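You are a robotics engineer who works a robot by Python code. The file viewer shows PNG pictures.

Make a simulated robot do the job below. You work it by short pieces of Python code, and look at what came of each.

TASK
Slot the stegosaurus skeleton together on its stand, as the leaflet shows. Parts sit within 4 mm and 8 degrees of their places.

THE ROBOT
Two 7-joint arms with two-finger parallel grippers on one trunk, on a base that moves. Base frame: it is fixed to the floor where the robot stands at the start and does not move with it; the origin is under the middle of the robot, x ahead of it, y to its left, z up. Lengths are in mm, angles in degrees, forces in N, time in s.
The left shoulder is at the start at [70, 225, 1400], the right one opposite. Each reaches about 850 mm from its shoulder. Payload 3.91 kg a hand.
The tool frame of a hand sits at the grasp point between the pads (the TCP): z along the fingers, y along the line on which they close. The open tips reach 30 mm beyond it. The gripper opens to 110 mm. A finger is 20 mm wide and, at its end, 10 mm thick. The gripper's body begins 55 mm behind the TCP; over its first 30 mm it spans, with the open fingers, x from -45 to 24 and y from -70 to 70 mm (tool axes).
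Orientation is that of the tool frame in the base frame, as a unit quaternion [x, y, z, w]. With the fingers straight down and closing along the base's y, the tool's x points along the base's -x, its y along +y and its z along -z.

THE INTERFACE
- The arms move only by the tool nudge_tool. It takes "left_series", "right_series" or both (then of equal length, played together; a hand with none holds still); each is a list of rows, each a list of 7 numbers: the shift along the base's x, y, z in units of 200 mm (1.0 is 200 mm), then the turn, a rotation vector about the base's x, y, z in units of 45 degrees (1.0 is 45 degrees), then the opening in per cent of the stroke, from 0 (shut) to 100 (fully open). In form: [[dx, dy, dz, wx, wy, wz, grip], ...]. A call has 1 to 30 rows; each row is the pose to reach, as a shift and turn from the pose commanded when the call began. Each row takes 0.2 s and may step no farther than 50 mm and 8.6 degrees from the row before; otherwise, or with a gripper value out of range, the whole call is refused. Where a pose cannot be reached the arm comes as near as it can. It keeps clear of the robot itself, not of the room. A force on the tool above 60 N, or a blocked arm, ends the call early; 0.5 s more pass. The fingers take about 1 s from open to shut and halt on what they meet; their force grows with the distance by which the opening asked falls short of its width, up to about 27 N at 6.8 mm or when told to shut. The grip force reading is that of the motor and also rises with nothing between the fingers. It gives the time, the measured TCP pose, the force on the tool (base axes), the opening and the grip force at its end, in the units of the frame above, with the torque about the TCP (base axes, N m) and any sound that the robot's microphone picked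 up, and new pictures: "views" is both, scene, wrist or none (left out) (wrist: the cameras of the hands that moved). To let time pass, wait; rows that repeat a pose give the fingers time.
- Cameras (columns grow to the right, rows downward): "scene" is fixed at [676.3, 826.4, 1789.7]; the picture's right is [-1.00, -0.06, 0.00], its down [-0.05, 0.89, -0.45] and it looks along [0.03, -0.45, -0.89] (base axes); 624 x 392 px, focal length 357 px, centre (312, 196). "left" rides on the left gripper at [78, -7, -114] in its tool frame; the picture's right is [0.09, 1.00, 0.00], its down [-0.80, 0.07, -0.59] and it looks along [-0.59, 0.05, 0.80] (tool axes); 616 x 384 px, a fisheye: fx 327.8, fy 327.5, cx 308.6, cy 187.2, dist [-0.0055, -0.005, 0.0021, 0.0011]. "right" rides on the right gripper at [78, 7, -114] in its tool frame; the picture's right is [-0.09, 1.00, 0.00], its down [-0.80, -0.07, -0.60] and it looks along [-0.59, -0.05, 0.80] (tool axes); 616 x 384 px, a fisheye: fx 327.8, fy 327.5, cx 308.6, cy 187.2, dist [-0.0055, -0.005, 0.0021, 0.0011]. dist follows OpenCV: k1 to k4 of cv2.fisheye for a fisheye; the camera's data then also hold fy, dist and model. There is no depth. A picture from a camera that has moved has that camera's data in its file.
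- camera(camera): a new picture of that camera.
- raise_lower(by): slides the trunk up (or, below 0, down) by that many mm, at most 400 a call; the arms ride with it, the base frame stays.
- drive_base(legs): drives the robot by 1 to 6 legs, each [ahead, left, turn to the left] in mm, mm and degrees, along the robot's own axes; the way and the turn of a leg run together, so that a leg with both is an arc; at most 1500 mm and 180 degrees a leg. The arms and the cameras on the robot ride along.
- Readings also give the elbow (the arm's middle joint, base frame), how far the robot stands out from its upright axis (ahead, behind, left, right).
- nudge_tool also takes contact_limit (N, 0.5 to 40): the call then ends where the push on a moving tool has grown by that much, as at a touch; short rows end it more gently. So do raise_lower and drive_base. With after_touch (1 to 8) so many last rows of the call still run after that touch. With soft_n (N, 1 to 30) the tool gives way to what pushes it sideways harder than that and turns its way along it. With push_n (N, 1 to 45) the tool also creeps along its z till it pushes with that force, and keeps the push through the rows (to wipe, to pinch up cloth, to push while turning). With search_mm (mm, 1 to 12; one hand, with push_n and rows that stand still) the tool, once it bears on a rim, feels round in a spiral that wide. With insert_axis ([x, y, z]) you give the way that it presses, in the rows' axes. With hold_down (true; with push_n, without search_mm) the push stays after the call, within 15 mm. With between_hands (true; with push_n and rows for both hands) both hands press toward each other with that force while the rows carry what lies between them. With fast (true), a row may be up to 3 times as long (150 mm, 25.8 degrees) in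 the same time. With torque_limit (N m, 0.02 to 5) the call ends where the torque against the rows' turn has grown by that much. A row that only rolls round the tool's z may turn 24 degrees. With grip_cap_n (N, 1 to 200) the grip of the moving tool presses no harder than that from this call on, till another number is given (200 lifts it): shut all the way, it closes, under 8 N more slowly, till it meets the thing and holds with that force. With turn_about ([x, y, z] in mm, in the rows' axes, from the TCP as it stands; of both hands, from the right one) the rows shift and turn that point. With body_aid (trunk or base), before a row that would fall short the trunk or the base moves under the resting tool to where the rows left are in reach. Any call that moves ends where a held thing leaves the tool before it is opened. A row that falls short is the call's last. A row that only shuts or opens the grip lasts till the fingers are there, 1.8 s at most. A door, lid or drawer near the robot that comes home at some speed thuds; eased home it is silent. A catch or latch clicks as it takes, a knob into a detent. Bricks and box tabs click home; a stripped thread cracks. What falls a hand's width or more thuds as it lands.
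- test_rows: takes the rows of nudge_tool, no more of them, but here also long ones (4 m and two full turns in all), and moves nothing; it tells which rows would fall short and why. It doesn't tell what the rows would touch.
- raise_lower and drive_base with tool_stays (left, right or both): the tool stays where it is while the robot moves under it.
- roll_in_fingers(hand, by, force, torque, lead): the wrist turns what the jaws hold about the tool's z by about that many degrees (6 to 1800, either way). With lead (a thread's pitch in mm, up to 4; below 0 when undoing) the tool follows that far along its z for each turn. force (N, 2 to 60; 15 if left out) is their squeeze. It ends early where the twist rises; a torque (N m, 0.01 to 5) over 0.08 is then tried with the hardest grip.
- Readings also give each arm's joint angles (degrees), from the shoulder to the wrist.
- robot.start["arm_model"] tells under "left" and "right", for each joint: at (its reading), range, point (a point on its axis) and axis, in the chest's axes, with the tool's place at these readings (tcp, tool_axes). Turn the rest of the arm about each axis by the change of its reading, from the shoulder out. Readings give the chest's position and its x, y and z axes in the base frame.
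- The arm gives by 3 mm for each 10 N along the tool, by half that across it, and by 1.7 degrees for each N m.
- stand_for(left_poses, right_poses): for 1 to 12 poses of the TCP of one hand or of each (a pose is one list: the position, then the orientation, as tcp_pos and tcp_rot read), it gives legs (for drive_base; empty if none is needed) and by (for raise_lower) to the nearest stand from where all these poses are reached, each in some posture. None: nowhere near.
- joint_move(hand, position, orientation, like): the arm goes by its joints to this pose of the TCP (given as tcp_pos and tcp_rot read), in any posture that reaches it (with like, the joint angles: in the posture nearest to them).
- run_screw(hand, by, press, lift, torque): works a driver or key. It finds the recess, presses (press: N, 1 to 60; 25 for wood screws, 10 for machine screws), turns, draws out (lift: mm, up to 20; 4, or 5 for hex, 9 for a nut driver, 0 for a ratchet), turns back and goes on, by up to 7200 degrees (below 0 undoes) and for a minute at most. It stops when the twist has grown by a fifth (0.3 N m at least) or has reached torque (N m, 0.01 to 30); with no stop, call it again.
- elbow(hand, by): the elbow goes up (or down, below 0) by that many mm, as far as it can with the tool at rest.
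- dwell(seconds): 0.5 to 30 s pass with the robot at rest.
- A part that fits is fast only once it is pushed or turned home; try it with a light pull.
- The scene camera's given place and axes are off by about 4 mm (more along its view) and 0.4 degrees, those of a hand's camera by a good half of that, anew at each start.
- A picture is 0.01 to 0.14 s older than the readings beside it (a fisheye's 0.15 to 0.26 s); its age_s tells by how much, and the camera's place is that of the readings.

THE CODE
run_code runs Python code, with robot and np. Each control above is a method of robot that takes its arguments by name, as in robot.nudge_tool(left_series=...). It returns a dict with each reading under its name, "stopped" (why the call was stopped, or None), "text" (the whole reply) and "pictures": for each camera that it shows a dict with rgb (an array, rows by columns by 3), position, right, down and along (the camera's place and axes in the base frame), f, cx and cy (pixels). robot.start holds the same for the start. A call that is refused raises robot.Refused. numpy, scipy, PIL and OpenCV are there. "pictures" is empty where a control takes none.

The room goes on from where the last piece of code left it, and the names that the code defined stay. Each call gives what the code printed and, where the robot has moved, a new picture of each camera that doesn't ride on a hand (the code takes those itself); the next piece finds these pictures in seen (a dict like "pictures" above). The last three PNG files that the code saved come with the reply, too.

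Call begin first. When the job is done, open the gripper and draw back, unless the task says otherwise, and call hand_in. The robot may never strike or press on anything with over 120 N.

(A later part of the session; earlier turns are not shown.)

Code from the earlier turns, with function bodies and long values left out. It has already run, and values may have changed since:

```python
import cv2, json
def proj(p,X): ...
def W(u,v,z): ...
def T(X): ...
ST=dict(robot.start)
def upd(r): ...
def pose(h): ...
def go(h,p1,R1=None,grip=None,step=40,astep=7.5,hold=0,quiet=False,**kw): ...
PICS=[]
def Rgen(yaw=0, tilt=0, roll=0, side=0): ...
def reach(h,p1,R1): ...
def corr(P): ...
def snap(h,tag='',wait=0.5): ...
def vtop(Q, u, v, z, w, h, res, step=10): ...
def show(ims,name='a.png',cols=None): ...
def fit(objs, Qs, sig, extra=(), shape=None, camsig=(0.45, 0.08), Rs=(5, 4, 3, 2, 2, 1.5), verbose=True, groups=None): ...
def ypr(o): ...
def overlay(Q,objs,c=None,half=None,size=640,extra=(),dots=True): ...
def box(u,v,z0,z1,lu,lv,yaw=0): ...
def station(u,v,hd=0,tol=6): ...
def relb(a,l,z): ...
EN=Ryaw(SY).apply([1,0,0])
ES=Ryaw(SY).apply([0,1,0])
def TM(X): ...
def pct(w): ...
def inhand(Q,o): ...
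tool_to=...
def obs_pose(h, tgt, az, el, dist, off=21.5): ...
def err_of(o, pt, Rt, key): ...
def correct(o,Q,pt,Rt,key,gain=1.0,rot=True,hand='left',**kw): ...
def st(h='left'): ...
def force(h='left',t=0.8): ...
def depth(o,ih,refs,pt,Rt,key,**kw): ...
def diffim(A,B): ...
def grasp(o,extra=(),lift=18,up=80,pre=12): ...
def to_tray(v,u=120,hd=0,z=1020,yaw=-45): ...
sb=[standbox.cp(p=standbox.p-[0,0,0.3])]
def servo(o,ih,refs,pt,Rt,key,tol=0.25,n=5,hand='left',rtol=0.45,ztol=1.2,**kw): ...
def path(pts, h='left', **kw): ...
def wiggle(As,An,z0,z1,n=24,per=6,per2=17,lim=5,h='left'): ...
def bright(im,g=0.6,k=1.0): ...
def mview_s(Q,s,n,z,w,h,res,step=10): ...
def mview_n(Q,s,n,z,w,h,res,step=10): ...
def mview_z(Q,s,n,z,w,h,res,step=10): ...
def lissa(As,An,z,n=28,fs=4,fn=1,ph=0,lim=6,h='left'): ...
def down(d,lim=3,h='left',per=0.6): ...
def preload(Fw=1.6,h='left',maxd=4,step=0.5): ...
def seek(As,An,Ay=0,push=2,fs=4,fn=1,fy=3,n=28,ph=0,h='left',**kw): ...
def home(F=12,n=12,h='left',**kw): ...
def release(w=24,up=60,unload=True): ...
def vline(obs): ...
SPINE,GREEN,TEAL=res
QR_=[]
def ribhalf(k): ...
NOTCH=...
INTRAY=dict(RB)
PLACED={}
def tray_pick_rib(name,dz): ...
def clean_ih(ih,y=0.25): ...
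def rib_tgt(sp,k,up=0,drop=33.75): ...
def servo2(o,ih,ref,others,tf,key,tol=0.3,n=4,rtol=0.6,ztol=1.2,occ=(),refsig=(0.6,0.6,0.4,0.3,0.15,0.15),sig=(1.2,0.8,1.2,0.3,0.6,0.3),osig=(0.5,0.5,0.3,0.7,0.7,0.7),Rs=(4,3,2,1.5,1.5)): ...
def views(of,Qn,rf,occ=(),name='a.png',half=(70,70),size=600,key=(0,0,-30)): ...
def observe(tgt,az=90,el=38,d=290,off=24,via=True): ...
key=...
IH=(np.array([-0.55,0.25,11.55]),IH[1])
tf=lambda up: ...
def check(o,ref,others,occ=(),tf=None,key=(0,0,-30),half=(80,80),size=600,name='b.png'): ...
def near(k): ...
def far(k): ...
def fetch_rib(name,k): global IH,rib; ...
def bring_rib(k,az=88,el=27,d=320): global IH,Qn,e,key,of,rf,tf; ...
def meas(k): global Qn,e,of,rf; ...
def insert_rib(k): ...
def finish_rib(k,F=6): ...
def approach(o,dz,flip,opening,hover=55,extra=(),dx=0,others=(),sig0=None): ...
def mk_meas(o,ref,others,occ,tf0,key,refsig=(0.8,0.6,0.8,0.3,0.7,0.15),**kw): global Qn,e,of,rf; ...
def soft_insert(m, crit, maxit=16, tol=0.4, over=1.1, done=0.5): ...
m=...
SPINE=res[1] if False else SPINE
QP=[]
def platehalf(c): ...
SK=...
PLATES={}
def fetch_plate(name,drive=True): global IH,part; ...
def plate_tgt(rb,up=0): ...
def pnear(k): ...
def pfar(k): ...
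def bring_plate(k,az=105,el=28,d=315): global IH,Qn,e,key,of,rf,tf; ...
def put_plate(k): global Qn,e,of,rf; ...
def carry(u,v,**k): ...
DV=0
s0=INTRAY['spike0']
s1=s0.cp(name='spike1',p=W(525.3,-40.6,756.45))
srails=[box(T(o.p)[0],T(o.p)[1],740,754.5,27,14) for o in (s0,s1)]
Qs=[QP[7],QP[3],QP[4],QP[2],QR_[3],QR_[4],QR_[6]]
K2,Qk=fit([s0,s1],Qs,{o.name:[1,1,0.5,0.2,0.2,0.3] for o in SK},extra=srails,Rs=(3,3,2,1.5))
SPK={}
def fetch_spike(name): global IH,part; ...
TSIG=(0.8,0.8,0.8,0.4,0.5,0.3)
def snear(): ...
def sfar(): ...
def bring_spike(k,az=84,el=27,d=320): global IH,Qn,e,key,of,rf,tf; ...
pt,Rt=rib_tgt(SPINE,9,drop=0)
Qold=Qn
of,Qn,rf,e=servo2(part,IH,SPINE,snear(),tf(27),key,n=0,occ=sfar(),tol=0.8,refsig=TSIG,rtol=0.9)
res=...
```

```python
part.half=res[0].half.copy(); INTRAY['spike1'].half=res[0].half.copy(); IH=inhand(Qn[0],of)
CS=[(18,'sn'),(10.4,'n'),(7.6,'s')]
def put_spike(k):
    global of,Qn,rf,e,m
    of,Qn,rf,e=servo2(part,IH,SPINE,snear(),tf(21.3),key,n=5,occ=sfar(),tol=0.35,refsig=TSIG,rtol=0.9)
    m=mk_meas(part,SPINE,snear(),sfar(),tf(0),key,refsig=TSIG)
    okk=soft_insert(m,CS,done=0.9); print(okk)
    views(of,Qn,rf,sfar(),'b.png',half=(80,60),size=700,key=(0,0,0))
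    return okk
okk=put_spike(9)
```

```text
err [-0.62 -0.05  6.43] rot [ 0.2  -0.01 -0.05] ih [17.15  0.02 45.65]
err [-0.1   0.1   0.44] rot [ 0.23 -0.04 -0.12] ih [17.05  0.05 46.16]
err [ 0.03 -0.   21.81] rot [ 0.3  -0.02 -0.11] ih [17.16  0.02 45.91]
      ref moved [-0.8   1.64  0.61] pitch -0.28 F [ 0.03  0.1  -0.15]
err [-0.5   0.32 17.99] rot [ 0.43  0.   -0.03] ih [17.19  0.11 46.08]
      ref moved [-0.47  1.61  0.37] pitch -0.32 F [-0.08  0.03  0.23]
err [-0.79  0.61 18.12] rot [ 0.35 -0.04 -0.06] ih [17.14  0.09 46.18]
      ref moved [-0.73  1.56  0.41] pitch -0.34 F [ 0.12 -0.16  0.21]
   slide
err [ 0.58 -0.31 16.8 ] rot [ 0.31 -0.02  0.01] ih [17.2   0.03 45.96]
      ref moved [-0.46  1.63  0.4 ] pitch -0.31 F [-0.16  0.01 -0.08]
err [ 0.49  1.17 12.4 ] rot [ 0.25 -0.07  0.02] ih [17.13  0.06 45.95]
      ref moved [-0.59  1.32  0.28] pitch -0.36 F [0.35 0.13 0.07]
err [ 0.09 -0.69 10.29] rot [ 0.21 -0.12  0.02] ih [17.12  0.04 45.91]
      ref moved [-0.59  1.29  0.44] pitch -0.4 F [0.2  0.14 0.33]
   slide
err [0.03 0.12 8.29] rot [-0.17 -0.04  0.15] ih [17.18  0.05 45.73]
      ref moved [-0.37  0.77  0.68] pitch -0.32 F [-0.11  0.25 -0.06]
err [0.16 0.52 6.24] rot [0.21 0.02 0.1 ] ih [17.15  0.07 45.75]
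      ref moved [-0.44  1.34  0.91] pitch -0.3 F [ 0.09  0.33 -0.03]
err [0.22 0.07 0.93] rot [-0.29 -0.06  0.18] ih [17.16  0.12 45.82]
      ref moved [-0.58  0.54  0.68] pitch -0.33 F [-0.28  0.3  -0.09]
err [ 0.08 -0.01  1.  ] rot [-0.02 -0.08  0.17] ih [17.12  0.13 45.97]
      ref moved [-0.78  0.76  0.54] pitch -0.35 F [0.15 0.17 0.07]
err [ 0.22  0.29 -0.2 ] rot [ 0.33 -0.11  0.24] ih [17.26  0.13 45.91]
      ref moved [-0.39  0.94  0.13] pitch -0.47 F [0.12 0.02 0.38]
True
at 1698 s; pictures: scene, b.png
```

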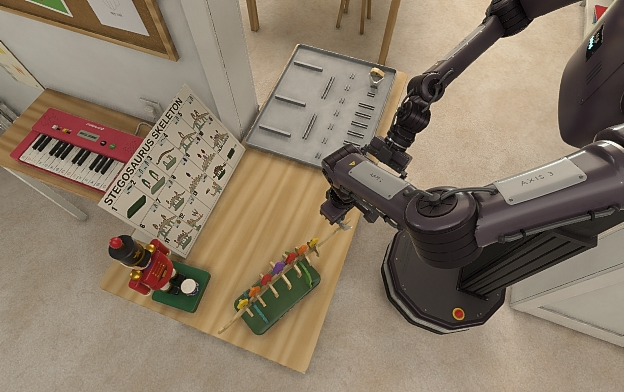

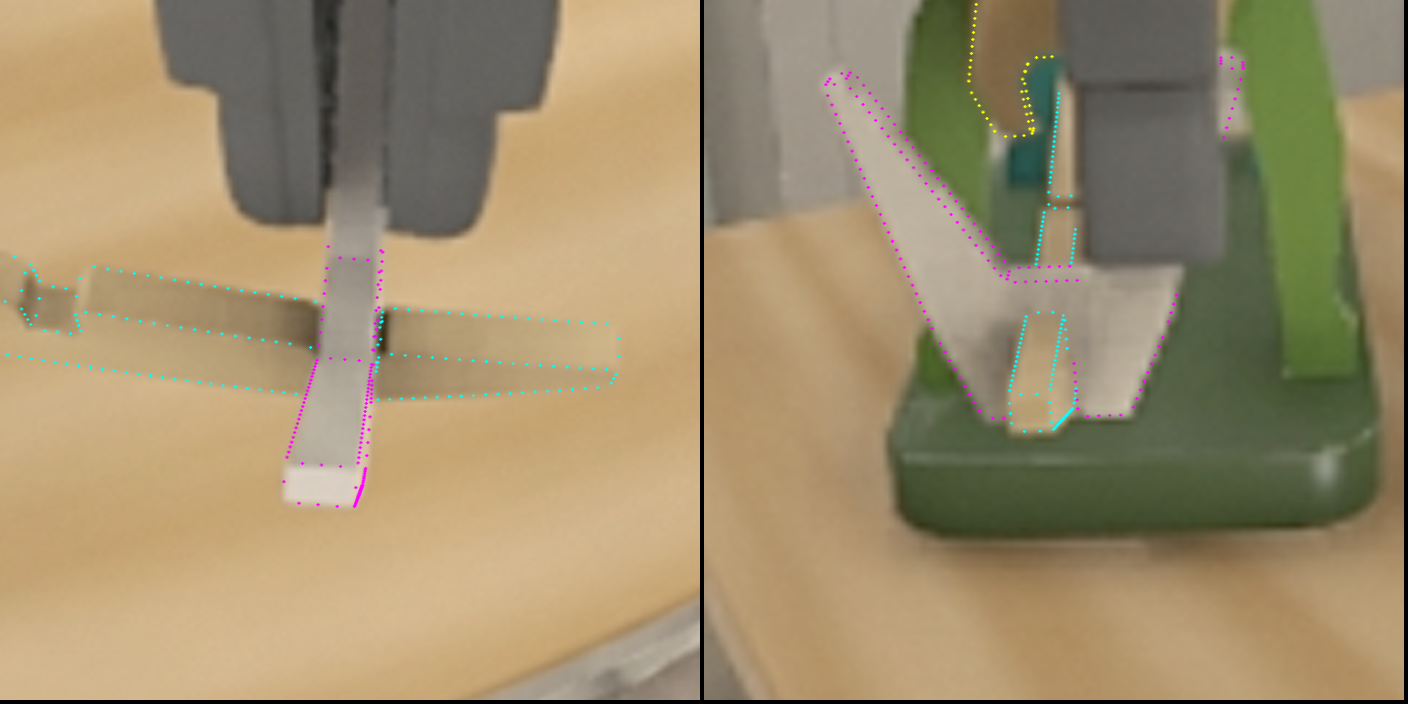

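```python
import inspect
release(w=15,up=60,unload=False)
res=check(of,SPINE,snear(),occ=sfar(),tf=tf(0),key=(0,0,0)); print(TM(res[0].p),ypr(res[0]))
```

```text
TM [-242.82   16.94  896.  ] F [-0.14  0.11 -0.17] Tq [-0.04  0.03  0.  ] w 15.3 stop None 
final err [ 0.25  0.2  -0.03] [-0.02 -0.19  0.43]
ref [ -0.78  -0.01 877.38] [62.7  -0.43  0.12]
[-242.64    0.58  850.88] [-26.86   0.1   -0.21]
at 1704 s; pictures: scene, b.png
```

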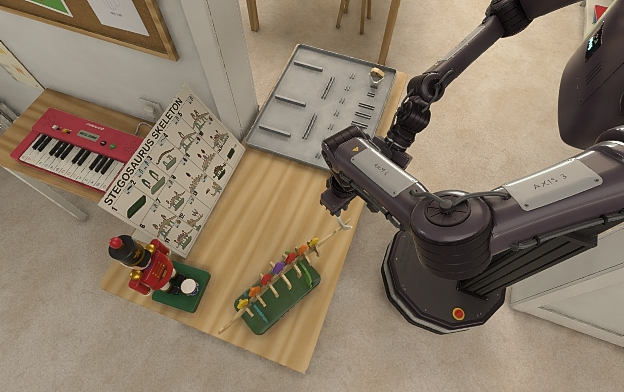

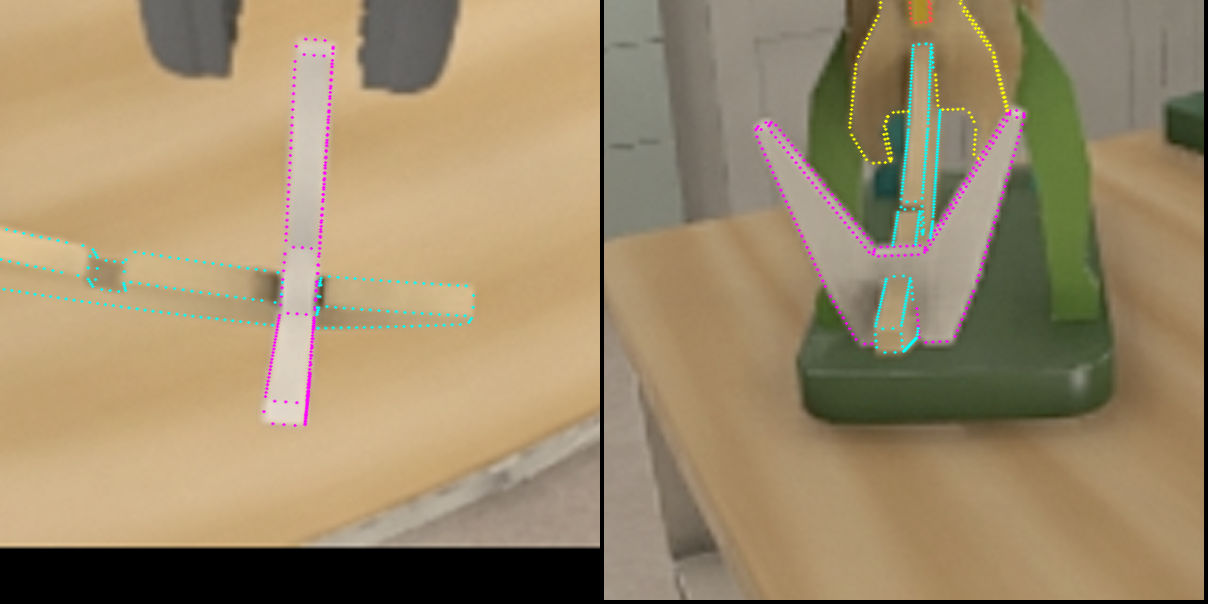

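```python
SPK[9]=res[0]
print(SPK[9].poly, INTRAY['spike1'].poly, T(INTRAY['spike1'].p), NOTCH)
okk=fetch_spike('spike1'); print(okk, ST['left_grip_width'])
```

```text
[[  6.06  12.71]
 [ 27.69  45.38]
 [ 30.91  44.54]
 [ 17.62   4.04]
 [ 11.38 -10.25]
 [  3.39 -10.35]
 [  3.3    0.18]
 [ -3.3    0.18]
 [ -3.39 -10.35]
 [-11.38 -10.25]
 [-17.62   4.04]
 [-30.91  44.54]
 [-27.69  45.38]
 [ -6.06  12.71]] [[  6.06  12.71]
 [ 27.69  45.38]
 [ 30.91  44.54]
 [ 17.62   4.04]
 [ 11.38 -10.25]
 [  3.39 -10.35]
 [  3.3    0.18]
 [ -3.3    0.18]
 [ -3.39 -10.35]
 [-11.38 -10.25]
 [-17.62   4.04]
 [-30.91  44.54]
 [-27.69  45.38]
 [ -6.06  12.71]] [525.26 -40.57 756.39] {1: (94.55, -5.3), 2: (56.7, 11.1), 3: (18.9, 22.25), 4: (-18.75, 28.6), 5: (-56.55, 26.95), 6: (-94.6, 18.15), 7: (-132.55, 4.65), 8: (-208.25, -20.7), 9: (-242.3, -24.65)}
right T [ 461.     91.64 1055.  ] z [ 0.64 -0.   -0.77] y [ 0.  1. -0.] F [ 0.69 -0.52  0.1 ] w 110.1 gf 0.1 J [ 19  71 -51 119 -23 -45  95] stop None
   err 5.5 0.1
left T [ 494.46  560.6  1050.6 ] z [ 0.  0. -1.] y [0.35 0.94 0.01] F [ 0.08  0.76 -0.4 ] w 15.3 gf 0.1 J [ 81  38 -99  86 -74  -6 117] stop None
   err 3.1 0.5
base [  36.7  -230.83] 0.3
left T [545.71 -39.09 849.3 ] z [ 0.   -0.01 -1.  ] y [-0.01  1.   -0.01] F [0.35 0.21 0.1 ] w 22.2 gf 0.1 J [  58   21 -102   50  -53   -8  119] stop None
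   err 4.7 0.4
seen off by [ 0.72 -0.18  0.2 ]
inhand [16.94  0.18 45.8 ]
closed 5.1 27.2 [ 0.19 -0.2  -0.27]
lift None [0.8, 0.2, 0.4]
True 5.1
at 1729 s; pictures: scene, c.png
```

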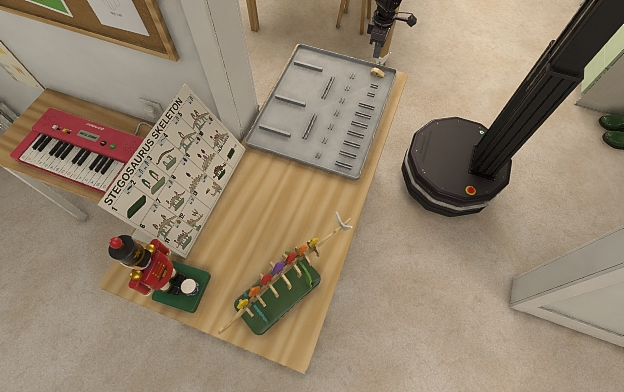

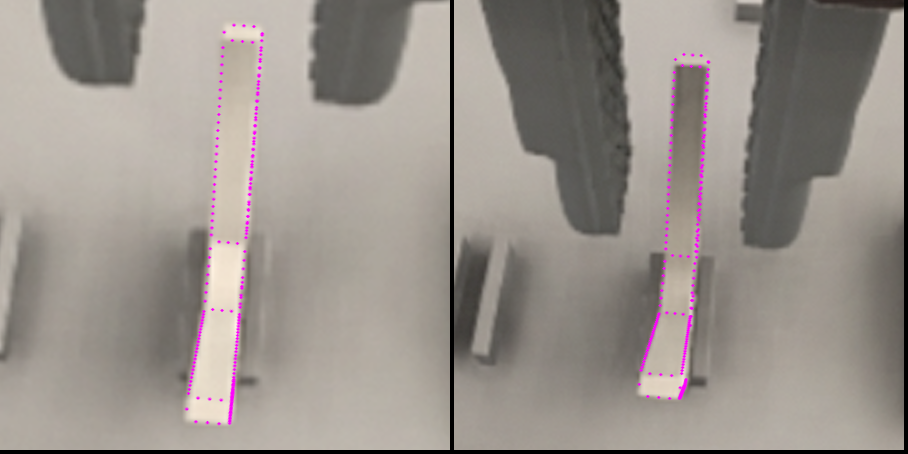

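```python
print(DV, CS, TSIG)
bring_spike(8,az=70,el=30,d=290)
```

```text
0 [(18, 'sn'), (10.4, 'n'), (7.6, 's')] (0.8, 0.8, 0.8, 0.4, 0.5, 0.3)
left T [543.57 -43.63 979.3 ] z [-0. -0. -1.] y [-0.01  1.   -0.  ] F [ 0.25 -0.13 -0.8 ] w 5.1 gf 26.9 J [ 71  33 -97  76 -69 -11 132] stop None
   err 3.6 0.1
left T [ 543.85  -75.49 1054.5 ] z [-0.    0.01 -1.  ] y [0.5  0.87 0.  ] F [0.51 0.05 0.  ] w 5.1 gf 27.3 J [  82   31 -101   84  -75   -5  112] stop None
   err 3.5 0.4
base [ -4.69 395.39] -0.3
left T [476.15 619.73 934.4 ] z [ 0.   -0.01 -1.  ] y [ 0.46  0.89 -0.01] F [ 0.63 -0.33  0.8 ] w 5.1 gf 27.3 J [  70   39 -107   80  -58  -10  103] stop None
   err 3.1 0.5
right T [424.48 514.92 965.9 ] z [ 0.2   0.55 -0.81] y [-0.94  0.34 -0.  ] F [-0.58 -0.49  0.2 ] w 110.1 gf 0.0 J [ 36  17 -72  85 -38 -31  46] stop None
   err 4.3 0.1
observer TM [-328.46   18.55  965.9 ]
err [-0.76 -2.72  4.62] rot [-0.41 -0.33 -0.17] ih [16.93  0.06 46.51]
err [-0.31  0.27  1.18] rot [-0.43 -0.44 -0.16] ih [16.92  0.05 46.48]
at 1747 s; pictures: scene, a.png
```

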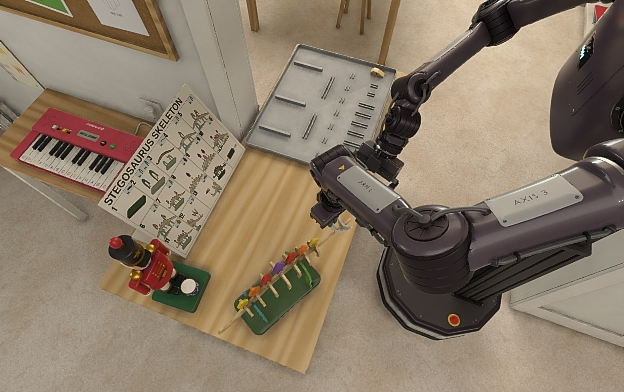

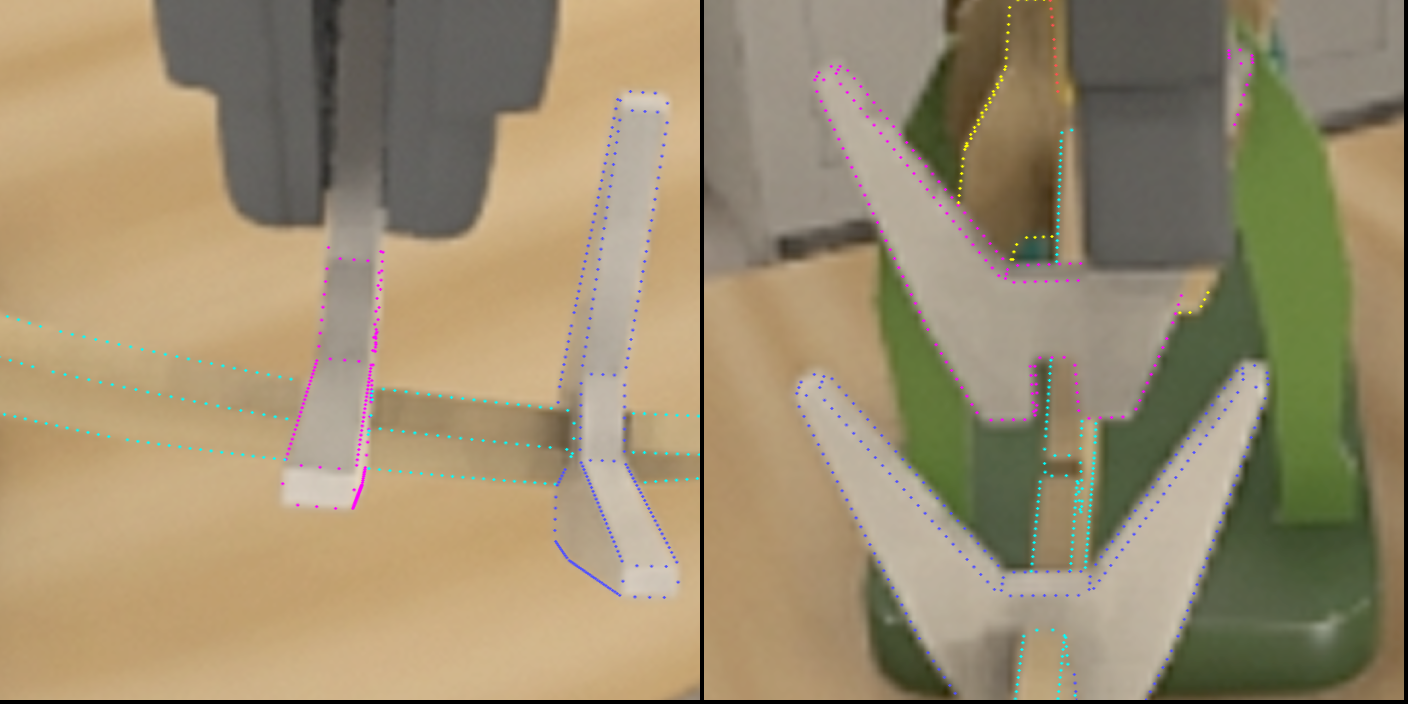

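```python
P=SPINE.poly; print(P[(P[:,0]<-195)])
okk=put_spike(8)
```

```text
[[-201.99  -12.59]
 [-205.05  -13.17]
 [-205.32  -20.67]
 [-211.17  -20.72]
 [-211.51  -12.87]
 [-236.95  -16.59]
 [-238.88  -17.28]
 [-239.2   -24.68]
 [-245.36  -24.62]
 [-245.63  -16.93]
 [-272.7   -17.44]
 [-272.63  -23.3 ]
 [-243.23  -34.47]]
err [-0.24  0.14  6.82] rot [-0.4  -0.42 -0.06] ih [16.95  0.07 46.52]
err [-0.62  0.75 -0.04] rot [-0.44 -0.35 -0.02] ih [16.91  0.12 46.53]
err [-0.59  0.77 -0.02] rot [-0.48 -0.31  0.01] ih [16.88  0.19 46.59]
err [ 0.49 -0.39 -0.08] rot [-0.44 -0.38 -0.04] ih [16.92  0.09 46.59]
err [-0.42 -0.34  0.99] rot [-0.41 -0.41 -0.03] ih [16.9   0.08 46.63]
err [0.79 0.43 0.  ] rot [-0.58 -0.45 -0.06] ih [16.76  0.09 46.6 ]
err [ 0.81  0.45 21.22] rot [-0.58 -0.39 -0.01] ih [16.77  0.09 46.63]
      ref moved [-0.66  0.97 -0.03] pitch -0.47 F [-0.08 -0.09 -0.37]
err [-0.11  0.24 19.12] rot [-0.56 -0.41 -0.07] ih [16.87  0.06 46.56]
      ref moved [-0.68  0.99  0.08] pitch -0.44 F [-0.17 -0.09  0.43]
err [-0.1   0.92 18.15] rot [-0.49 -0.34 -0.08] ih [16.87  0.03 46.62]
      ref moved [-0.78  0.94  0.06] pitch -0.45 F [-0.06 -0.25  0.02]
   slide
err [ 0.06 -0.45 16.94] rot [-0.4  -0.36 -0.03] ih [16.94  0.04 46.5 ]
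      ref moved [-0.78  0.9  -0.02] pitch -0.45 F [ 0.02 -0.3   0.24]
err [-1.11  0.13 10.95] rot [-0.53 -0.25 -0.01] ih [16.9   0.05 46.45]
      ref moved [-0.52  0.81  0.26] pitch -0.44 F [0.2  0.18 0.01]
err [-0.37  0.13  9.9 ] rot [-0.77 -0.33  0.07] ih [16.89  0.07 46.57]
      ref moved [-0.66  0.48  0.11] pitch -0.43 F [-0.04  0.13 -0.11]
   slide
err [-0.47  0.16  9.04] rot [-0.66 -0.37  0.04] ih [16.84  0.06 46.64]
      ref moved [-0.71  0.62  0.19] pitch -0.42 F [ 0.17  0.56 -0.18]
err [-0.55  0.17  7.05] rot [-0.45 -0.31  0.07] ih [16.93  0.09 46.52]
      ref moved [-0.66  0.81  0.23] pitch -0.39 F [-0.18  0.01 -0.33]
   slide
err [0.79 0.34 6.62] rot [-0.52 -0.32  0.02] ih [16.91  0.09 46.5 ]
      ref moved [-0.43  0.9  -0.  ] pitch -0.45 F [-0.3  -0.31  0.31]
err [-0.14  0.4   0.13] rot [-0.25 -0.24  0.08] ih [16.98  0.12 46.58]
      ref moved [-0.31  0.78  0.26] pitch -0.37 F [ 0.05 -0.33 -0.23]
True
at 1783 s; pictures: scene, b.png
```

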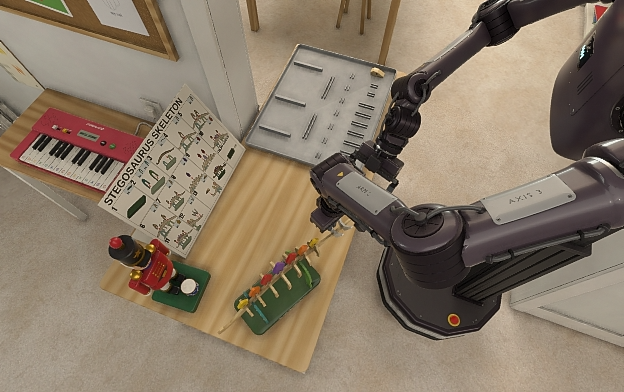

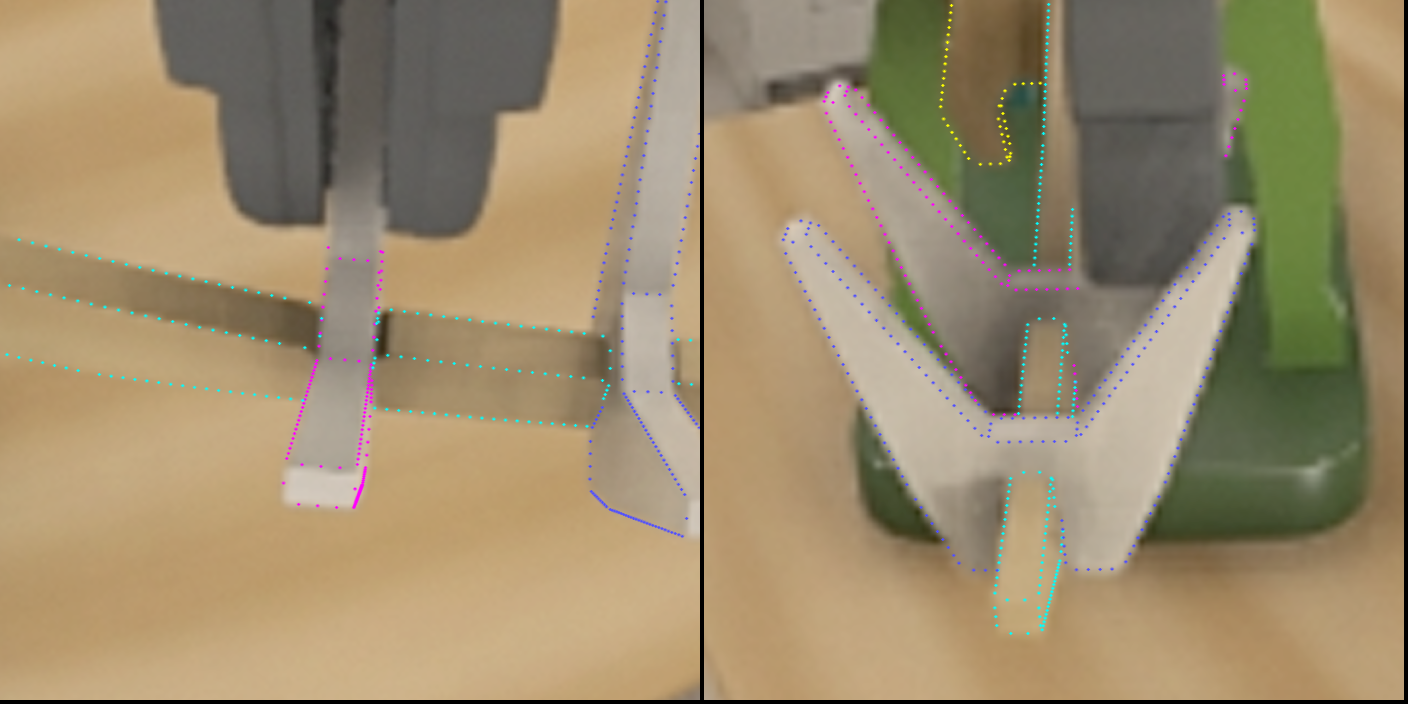

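```python
release(w=13,up=60,unload=False)
res=check(of,SPINE,snear(),occ=sfar(),tf=tf(0),key=(0,0,0)); print(TM(res[0].p),ypr(res[0])); SPK[8]=res[0]
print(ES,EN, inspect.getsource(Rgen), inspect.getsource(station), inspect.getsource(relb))
```

```text
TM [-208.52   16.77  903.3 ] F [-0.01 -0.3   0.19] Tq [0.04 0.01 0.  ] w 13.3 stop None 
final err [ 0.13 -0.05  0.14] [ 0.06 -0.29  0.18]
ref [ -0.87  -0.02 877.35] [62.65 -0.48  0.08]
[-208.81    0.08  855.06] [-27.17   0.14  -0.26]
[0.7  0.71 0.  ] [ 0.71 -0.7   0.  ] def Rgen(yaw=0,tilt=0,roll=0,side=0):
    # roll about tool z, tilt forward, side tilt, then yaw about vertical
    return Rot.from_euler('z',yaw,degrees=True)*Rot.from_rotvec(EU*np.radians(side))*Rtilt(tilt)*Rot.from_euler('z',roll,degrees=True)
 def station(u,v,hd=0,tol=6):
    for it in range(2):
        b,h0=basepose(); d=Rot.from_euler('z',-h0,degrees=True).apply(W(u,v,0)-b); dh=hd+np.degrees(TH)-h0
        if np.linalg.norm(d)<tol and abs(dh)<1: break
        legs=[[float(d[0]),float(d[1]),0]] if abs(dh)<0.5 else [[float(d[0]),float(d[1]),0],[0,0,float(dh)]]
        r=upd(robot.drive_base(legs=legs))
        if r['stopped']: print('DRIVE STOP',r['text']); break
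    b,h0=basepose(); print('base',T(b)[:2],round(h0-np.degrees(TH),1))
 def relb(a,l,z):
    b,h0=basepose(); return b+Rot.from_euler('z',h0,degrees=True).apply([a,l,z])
at 1788 s; pictures: scene, b.png
```

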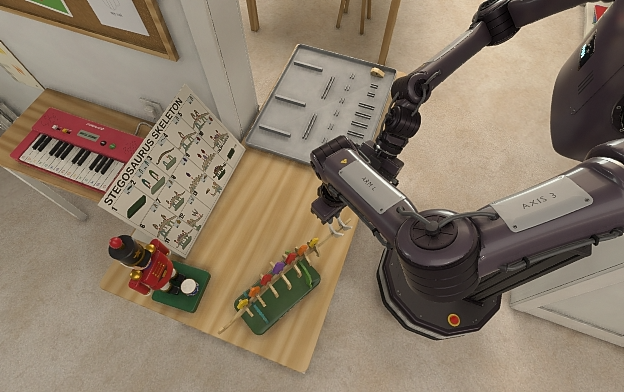

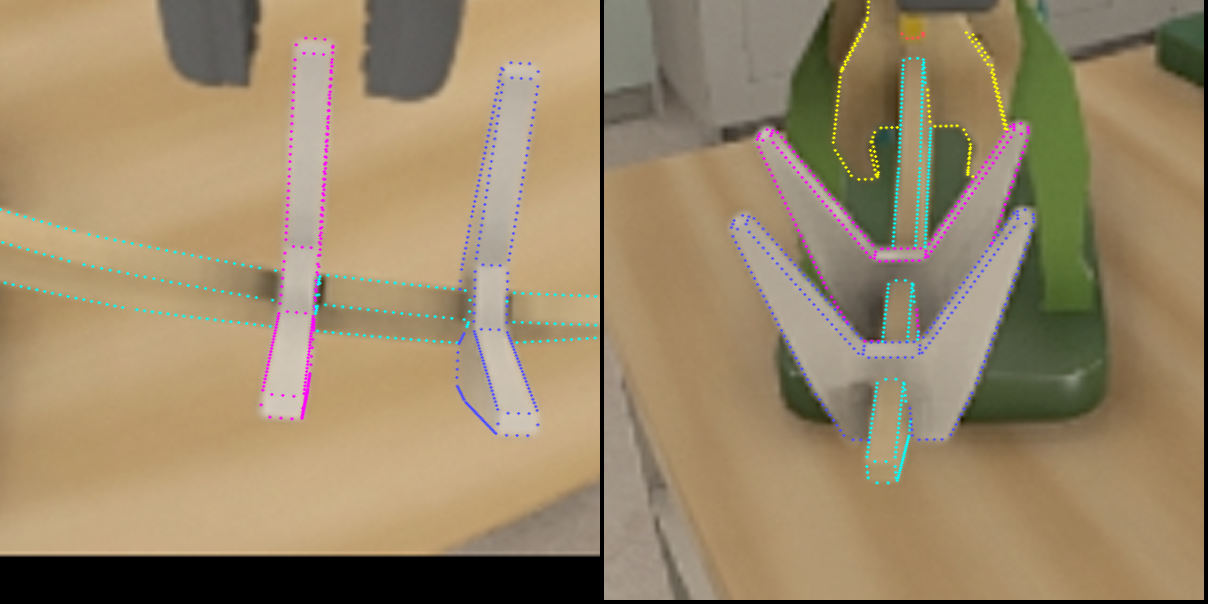

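```python
to_tray(-93-190,u=35,z=1050,yaw=-20)
H0=W(529,-93,760)
QH=[]
for (az,el,d) in [(0,70,190),(0,45,190),(-60,45,190),(-90,40,190),(-135,50,190),(50,45,190)]:
    p,R=obs_pose('left',H0,az,el,d,off=24)
    okk,t=reach('left',p,R); print(az,el,T(p),okk,t[:100] if not okk else '')
```

```text
right T [ 478.69  120.61 1060.  ] z [ 0.64 -0.   -0.76] y [0.01 1.   0.  ] F [-0.38  0.2  -0.5 ] w 110.1 gf 0.1 J [ 18  71 -48 119 -25 -45  95] stop None
   err 5.3 0.1
left T [ 476.41  623.58 1049.1 ] z [ 0.   -0.01 -1.  ] y [ 0.46  0.89 -0.  ] F [-0.21  0.67  0.6 ] w 13.3 gf 0.0 J [  81   46 -101   94  -73   -7  109] stop None
   err 3.1 0.0
left T [ 507.64  590.26 1052.7 ] z [-0.  0. -1.] y [ 0.34  0.94 -0.  ] F [ 0.03 -0.1   0.8 ] w 13.3 gf 0.0 J [ 80  38 -99  85 -75  -6 117] stop None
   err 3.9 0.2
base [  40.04 -288.96] 0.0
0 70 [533.87 -86.   819.38] True 
0 45 [508.32 -86.   815.87] True 
-60 45 [524.72 -71.59 815.87] True 
-90 40 [536.   -67.53 813.86] True 
-135 50 [545.07 -86.83 817.46] True 
50 45 [ 510.35 -104.34  815.87] True
at 1801 s; pictures: scene
```

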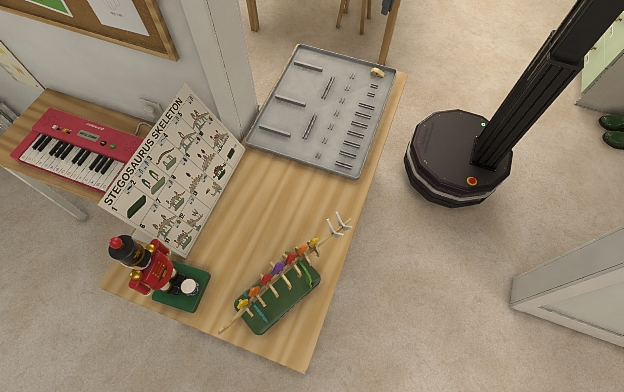

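```python
QH=[]
go('left',W(529,-90,900),Rgen(0),grip=pct(70),quiet=True)
for (az,el,d) in [(0,68,205),(0,35,215),(50,40,210),(-60,45,205),(-90,30,225),(-135,50,205)]:
    p,R=obs_pose('left',H0,az,el,d,off=24)
    okk,t=reach('left',p,R)
    if not okk: print('skip',az,el); continue
    go('left',p,R,hold=2,quiet=True,contact_limit=None)
    QH.append(snap('left','head'))
p=pose('left')[0]; go('left',p+[0,0,50],quiet=True)
show([overlay(Q,[],c=H0,half=60,size=480,dots=False) if False else cv2.resize(Q['rgb'][int(proj(Q,H0)[1])-55:int(proj(Q,H0)[1])+55,int(proj(Q,H0)[0])-60:int(proj(Q,H0)[0])+60],(540,495),interpolation=cv2.INTER_CUBIC) for Q in QH],'a.png',cols=3)
```

```text
left T [524.62 -91.43 896.7 ] z [-0.  0. -1.] y [0. 1. 0.] F [-0.21 -1.01 -0.2 ] w 70.1 gf 0.0 J [  63   31 -101   69  -58  -13  126] stop None
   err 5.7 0.1
left T [530.6  -86.74 834.3 ] z [-0.04 -0.   -1.  ] y [ 0.  1. -0.] F [-0.7   1.25  0.  ] w 70.1 gf 0.2 J [  57   22 -103   49  -53   -7  118] stop None
   err 4.6 0.2
left T [555.07 -79.22 830.2 ] z [-0.19 -0.19 -0.96] y [ 0.71 -0.71  0.  ] F [ 0.44 -0.07  0.5 ] w 70.1 gf 0.1 J [  62    8 -140   26  -34   42    1] stop None
   err 3.5 0.2
at 1820 s; pictures: scene, a.png
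```

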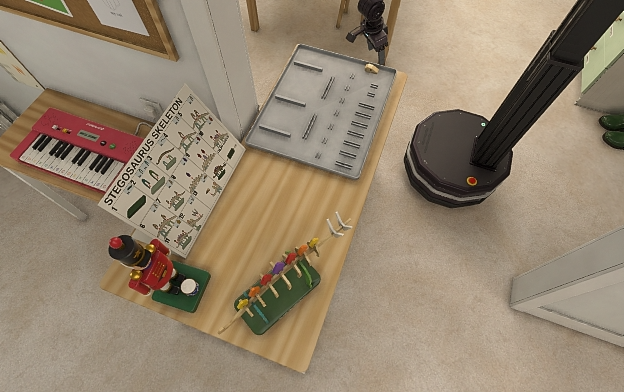

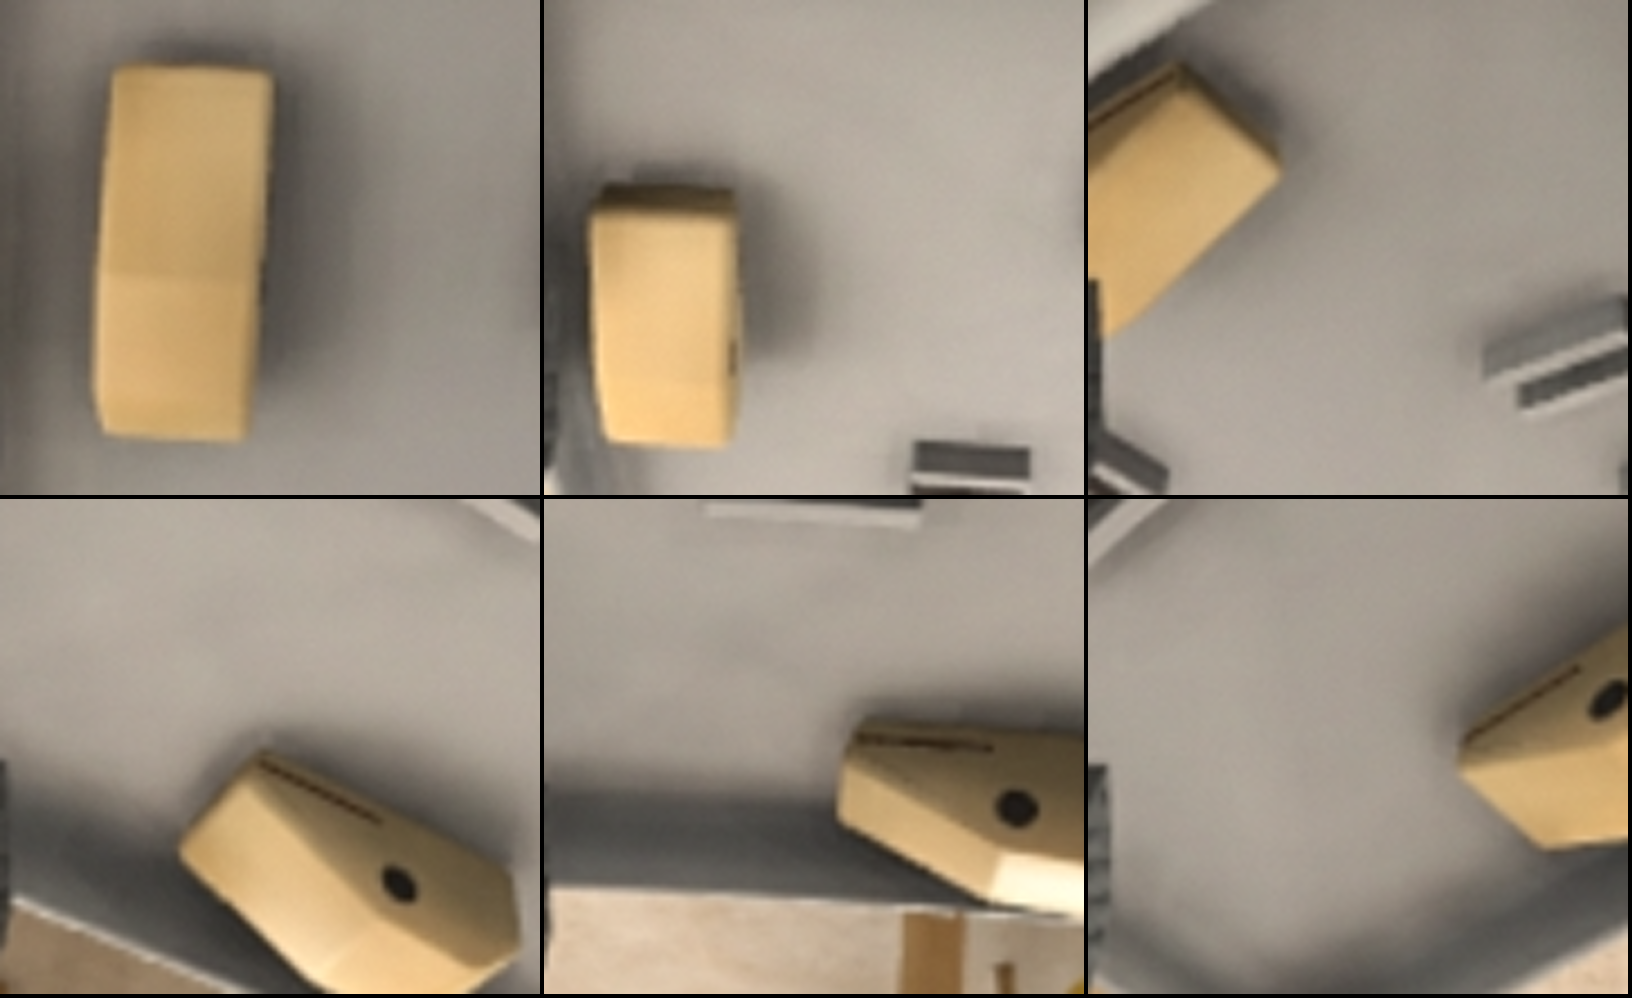

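```python
show([Q['rgb'] for Q in QH],'a.png',cols=3)
for Q in QH: print(T(Q['pt']),T(Q['position']),Q['grip'],Q['J'].round())
sc=seen['scene']['rgb']; s0=robot.start['pictures']['scene']['rgb'] if 'scene' in robot.start['pictures'] else None
show([cv2.resize(x[30:130,320:430],(770,700),interpolation=cv2.INTER_CUBIC) for x in (s0,sc)],'b.png')
```

```text
[531.43 -86.37 834.43] [458.69 -91.28 950.94] 70.1 [  57.   22. -103.   49.  -53.   -7.  118.]
[477.8  -84.51 827.26] [353.51 -89.81 885.69] 70.1 [  51.   40. -118.   83.   -2.  -39.  112.]
[ 496.24 -119.77  826.98] [ 423.49 -214.98  894.31] 70.1 [ 33.  23. -76.  67. -34. -64. 148.]
[518.84 -59.78 826.41] [458.19  35.06 905.27] 70.1 [  61.   37. -122.   65.  -18.    6.   65.]
[536.26 -29.26 827.24] [530.89  99.8  874.21] 70.1 [  56.   29. -127.   37.   -7.   46.   41.]
[555.35 -79.41 830.22] [625.93  -1.31 918.59] 70.1 [  62.    8. -140.   26.  -34.   42.    1.]
at 1820 s; pictures: a.png, b.png
```

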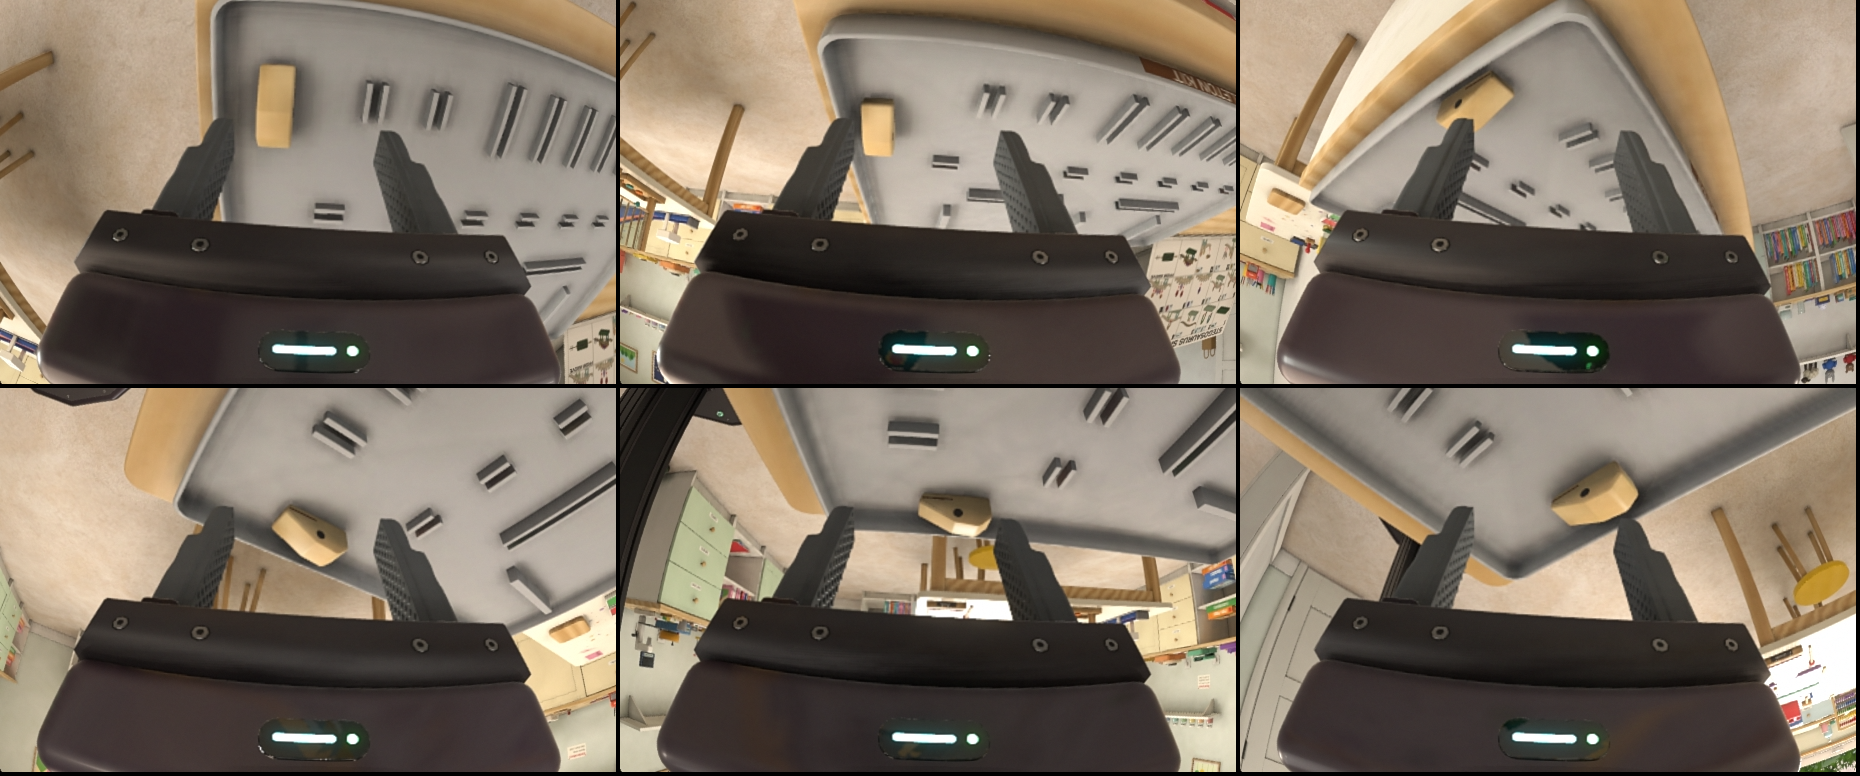

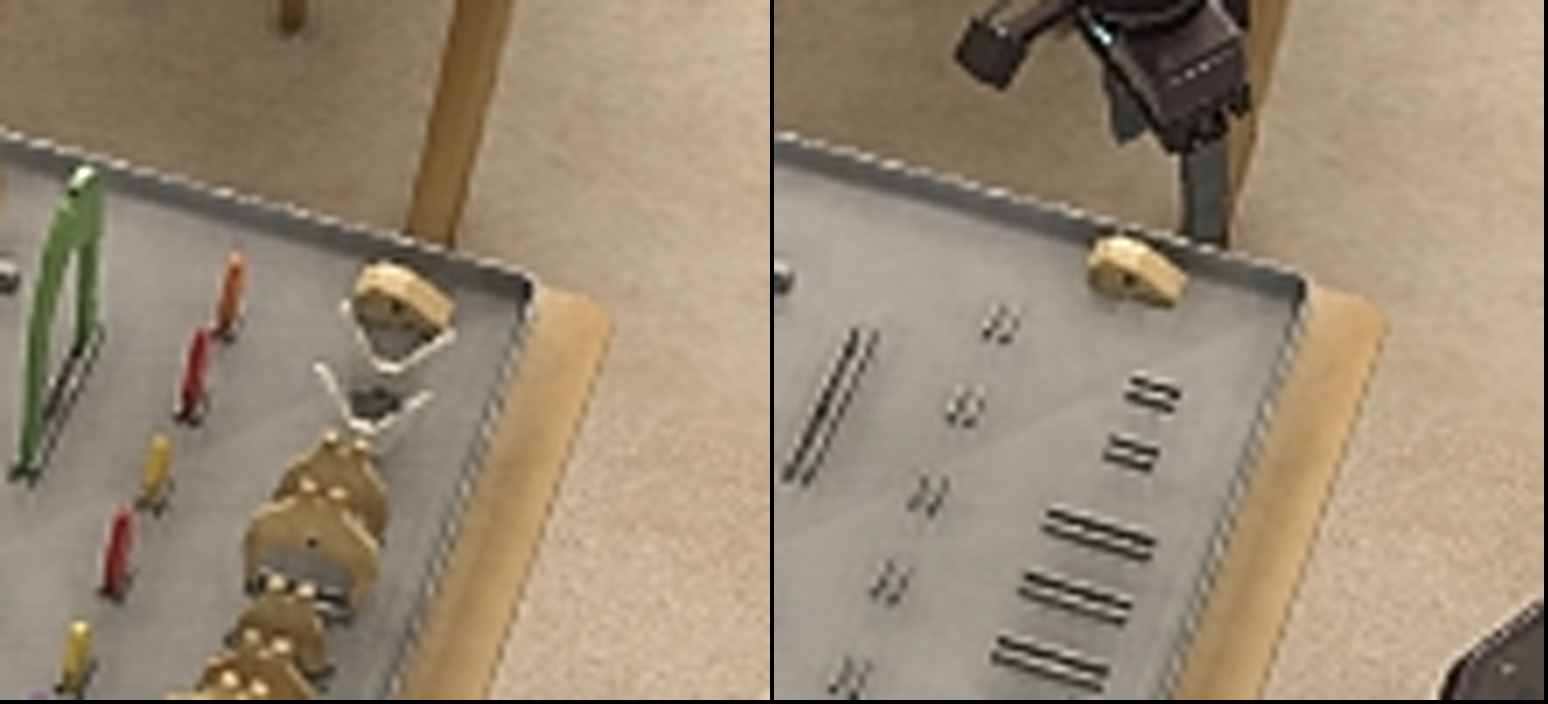

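```python
ims=[vtop(Q,535,-90,760,130,130,0.26) for Q in QH]
show(ims,'a.png',cols=3)
ims=[vtop(Q,535,-90,760,130,130,0.26) for Q in [PICS[-14],PICS[20],QR_[5]]]
for i in range(len(PICS)-45,len(PICS)):
    if PICS[i]['tag']=='pick': print(i,T(corr(PICS[i])['pt']))
```

```text
727 [543.25 -41.09 802.18]
at 1820 s; pictures: a.png
```

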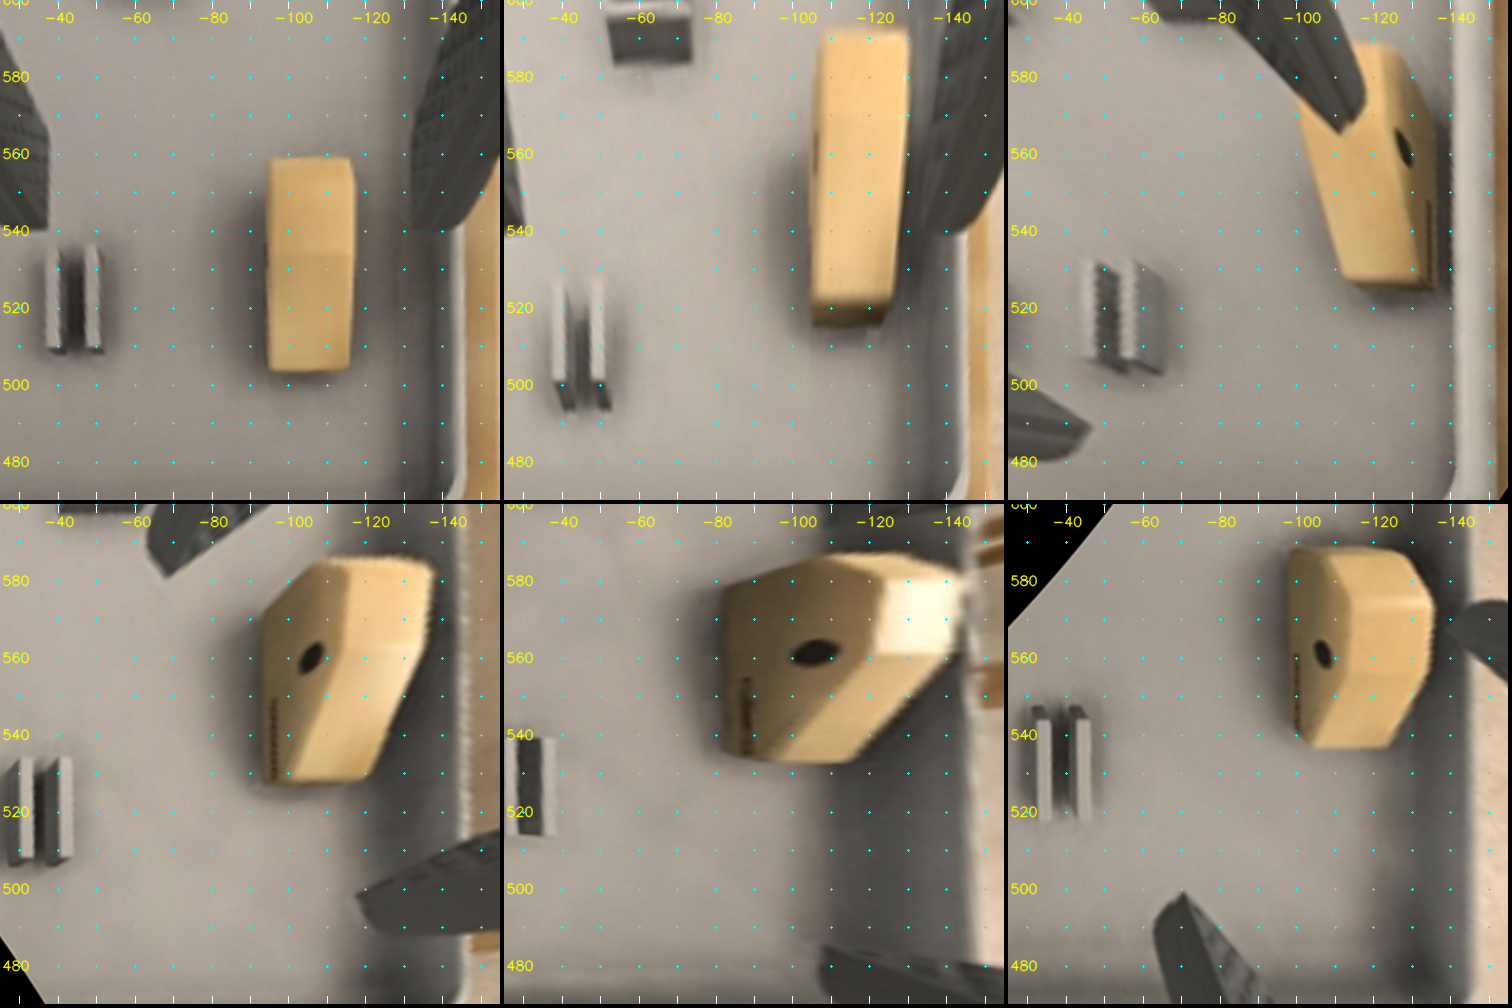

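```python
old=[corr(PICS[727]),corr(PICS[726]),corr(PICS[725])]
go('left',W(556,-110,870),Rgen(0),grip=pct(45),quiet=True,hold=2)
Qa=snap('left','head'); upd(robot.dwell(seconds=4)); Qb=snap('left','head')
ims=[vtop(Q,535,-90,760,130,130,0.26) for Q in old+[QR_[5],Qa,Qb]]
show(ims,'a.png',cols=3)
print([ (Q['i'],Q['tag'],T(Q['pt'])) for Q in old])
```

```text
[(727, 'pick', array([543.25, -41.09, 802.18])), (726, 'pick', array([541.59, -40.31, 826.26])), (725, 'pick', array([545.21, -39.06, 849.38]))]
at 1829 s; pictures: scene, a.png
```

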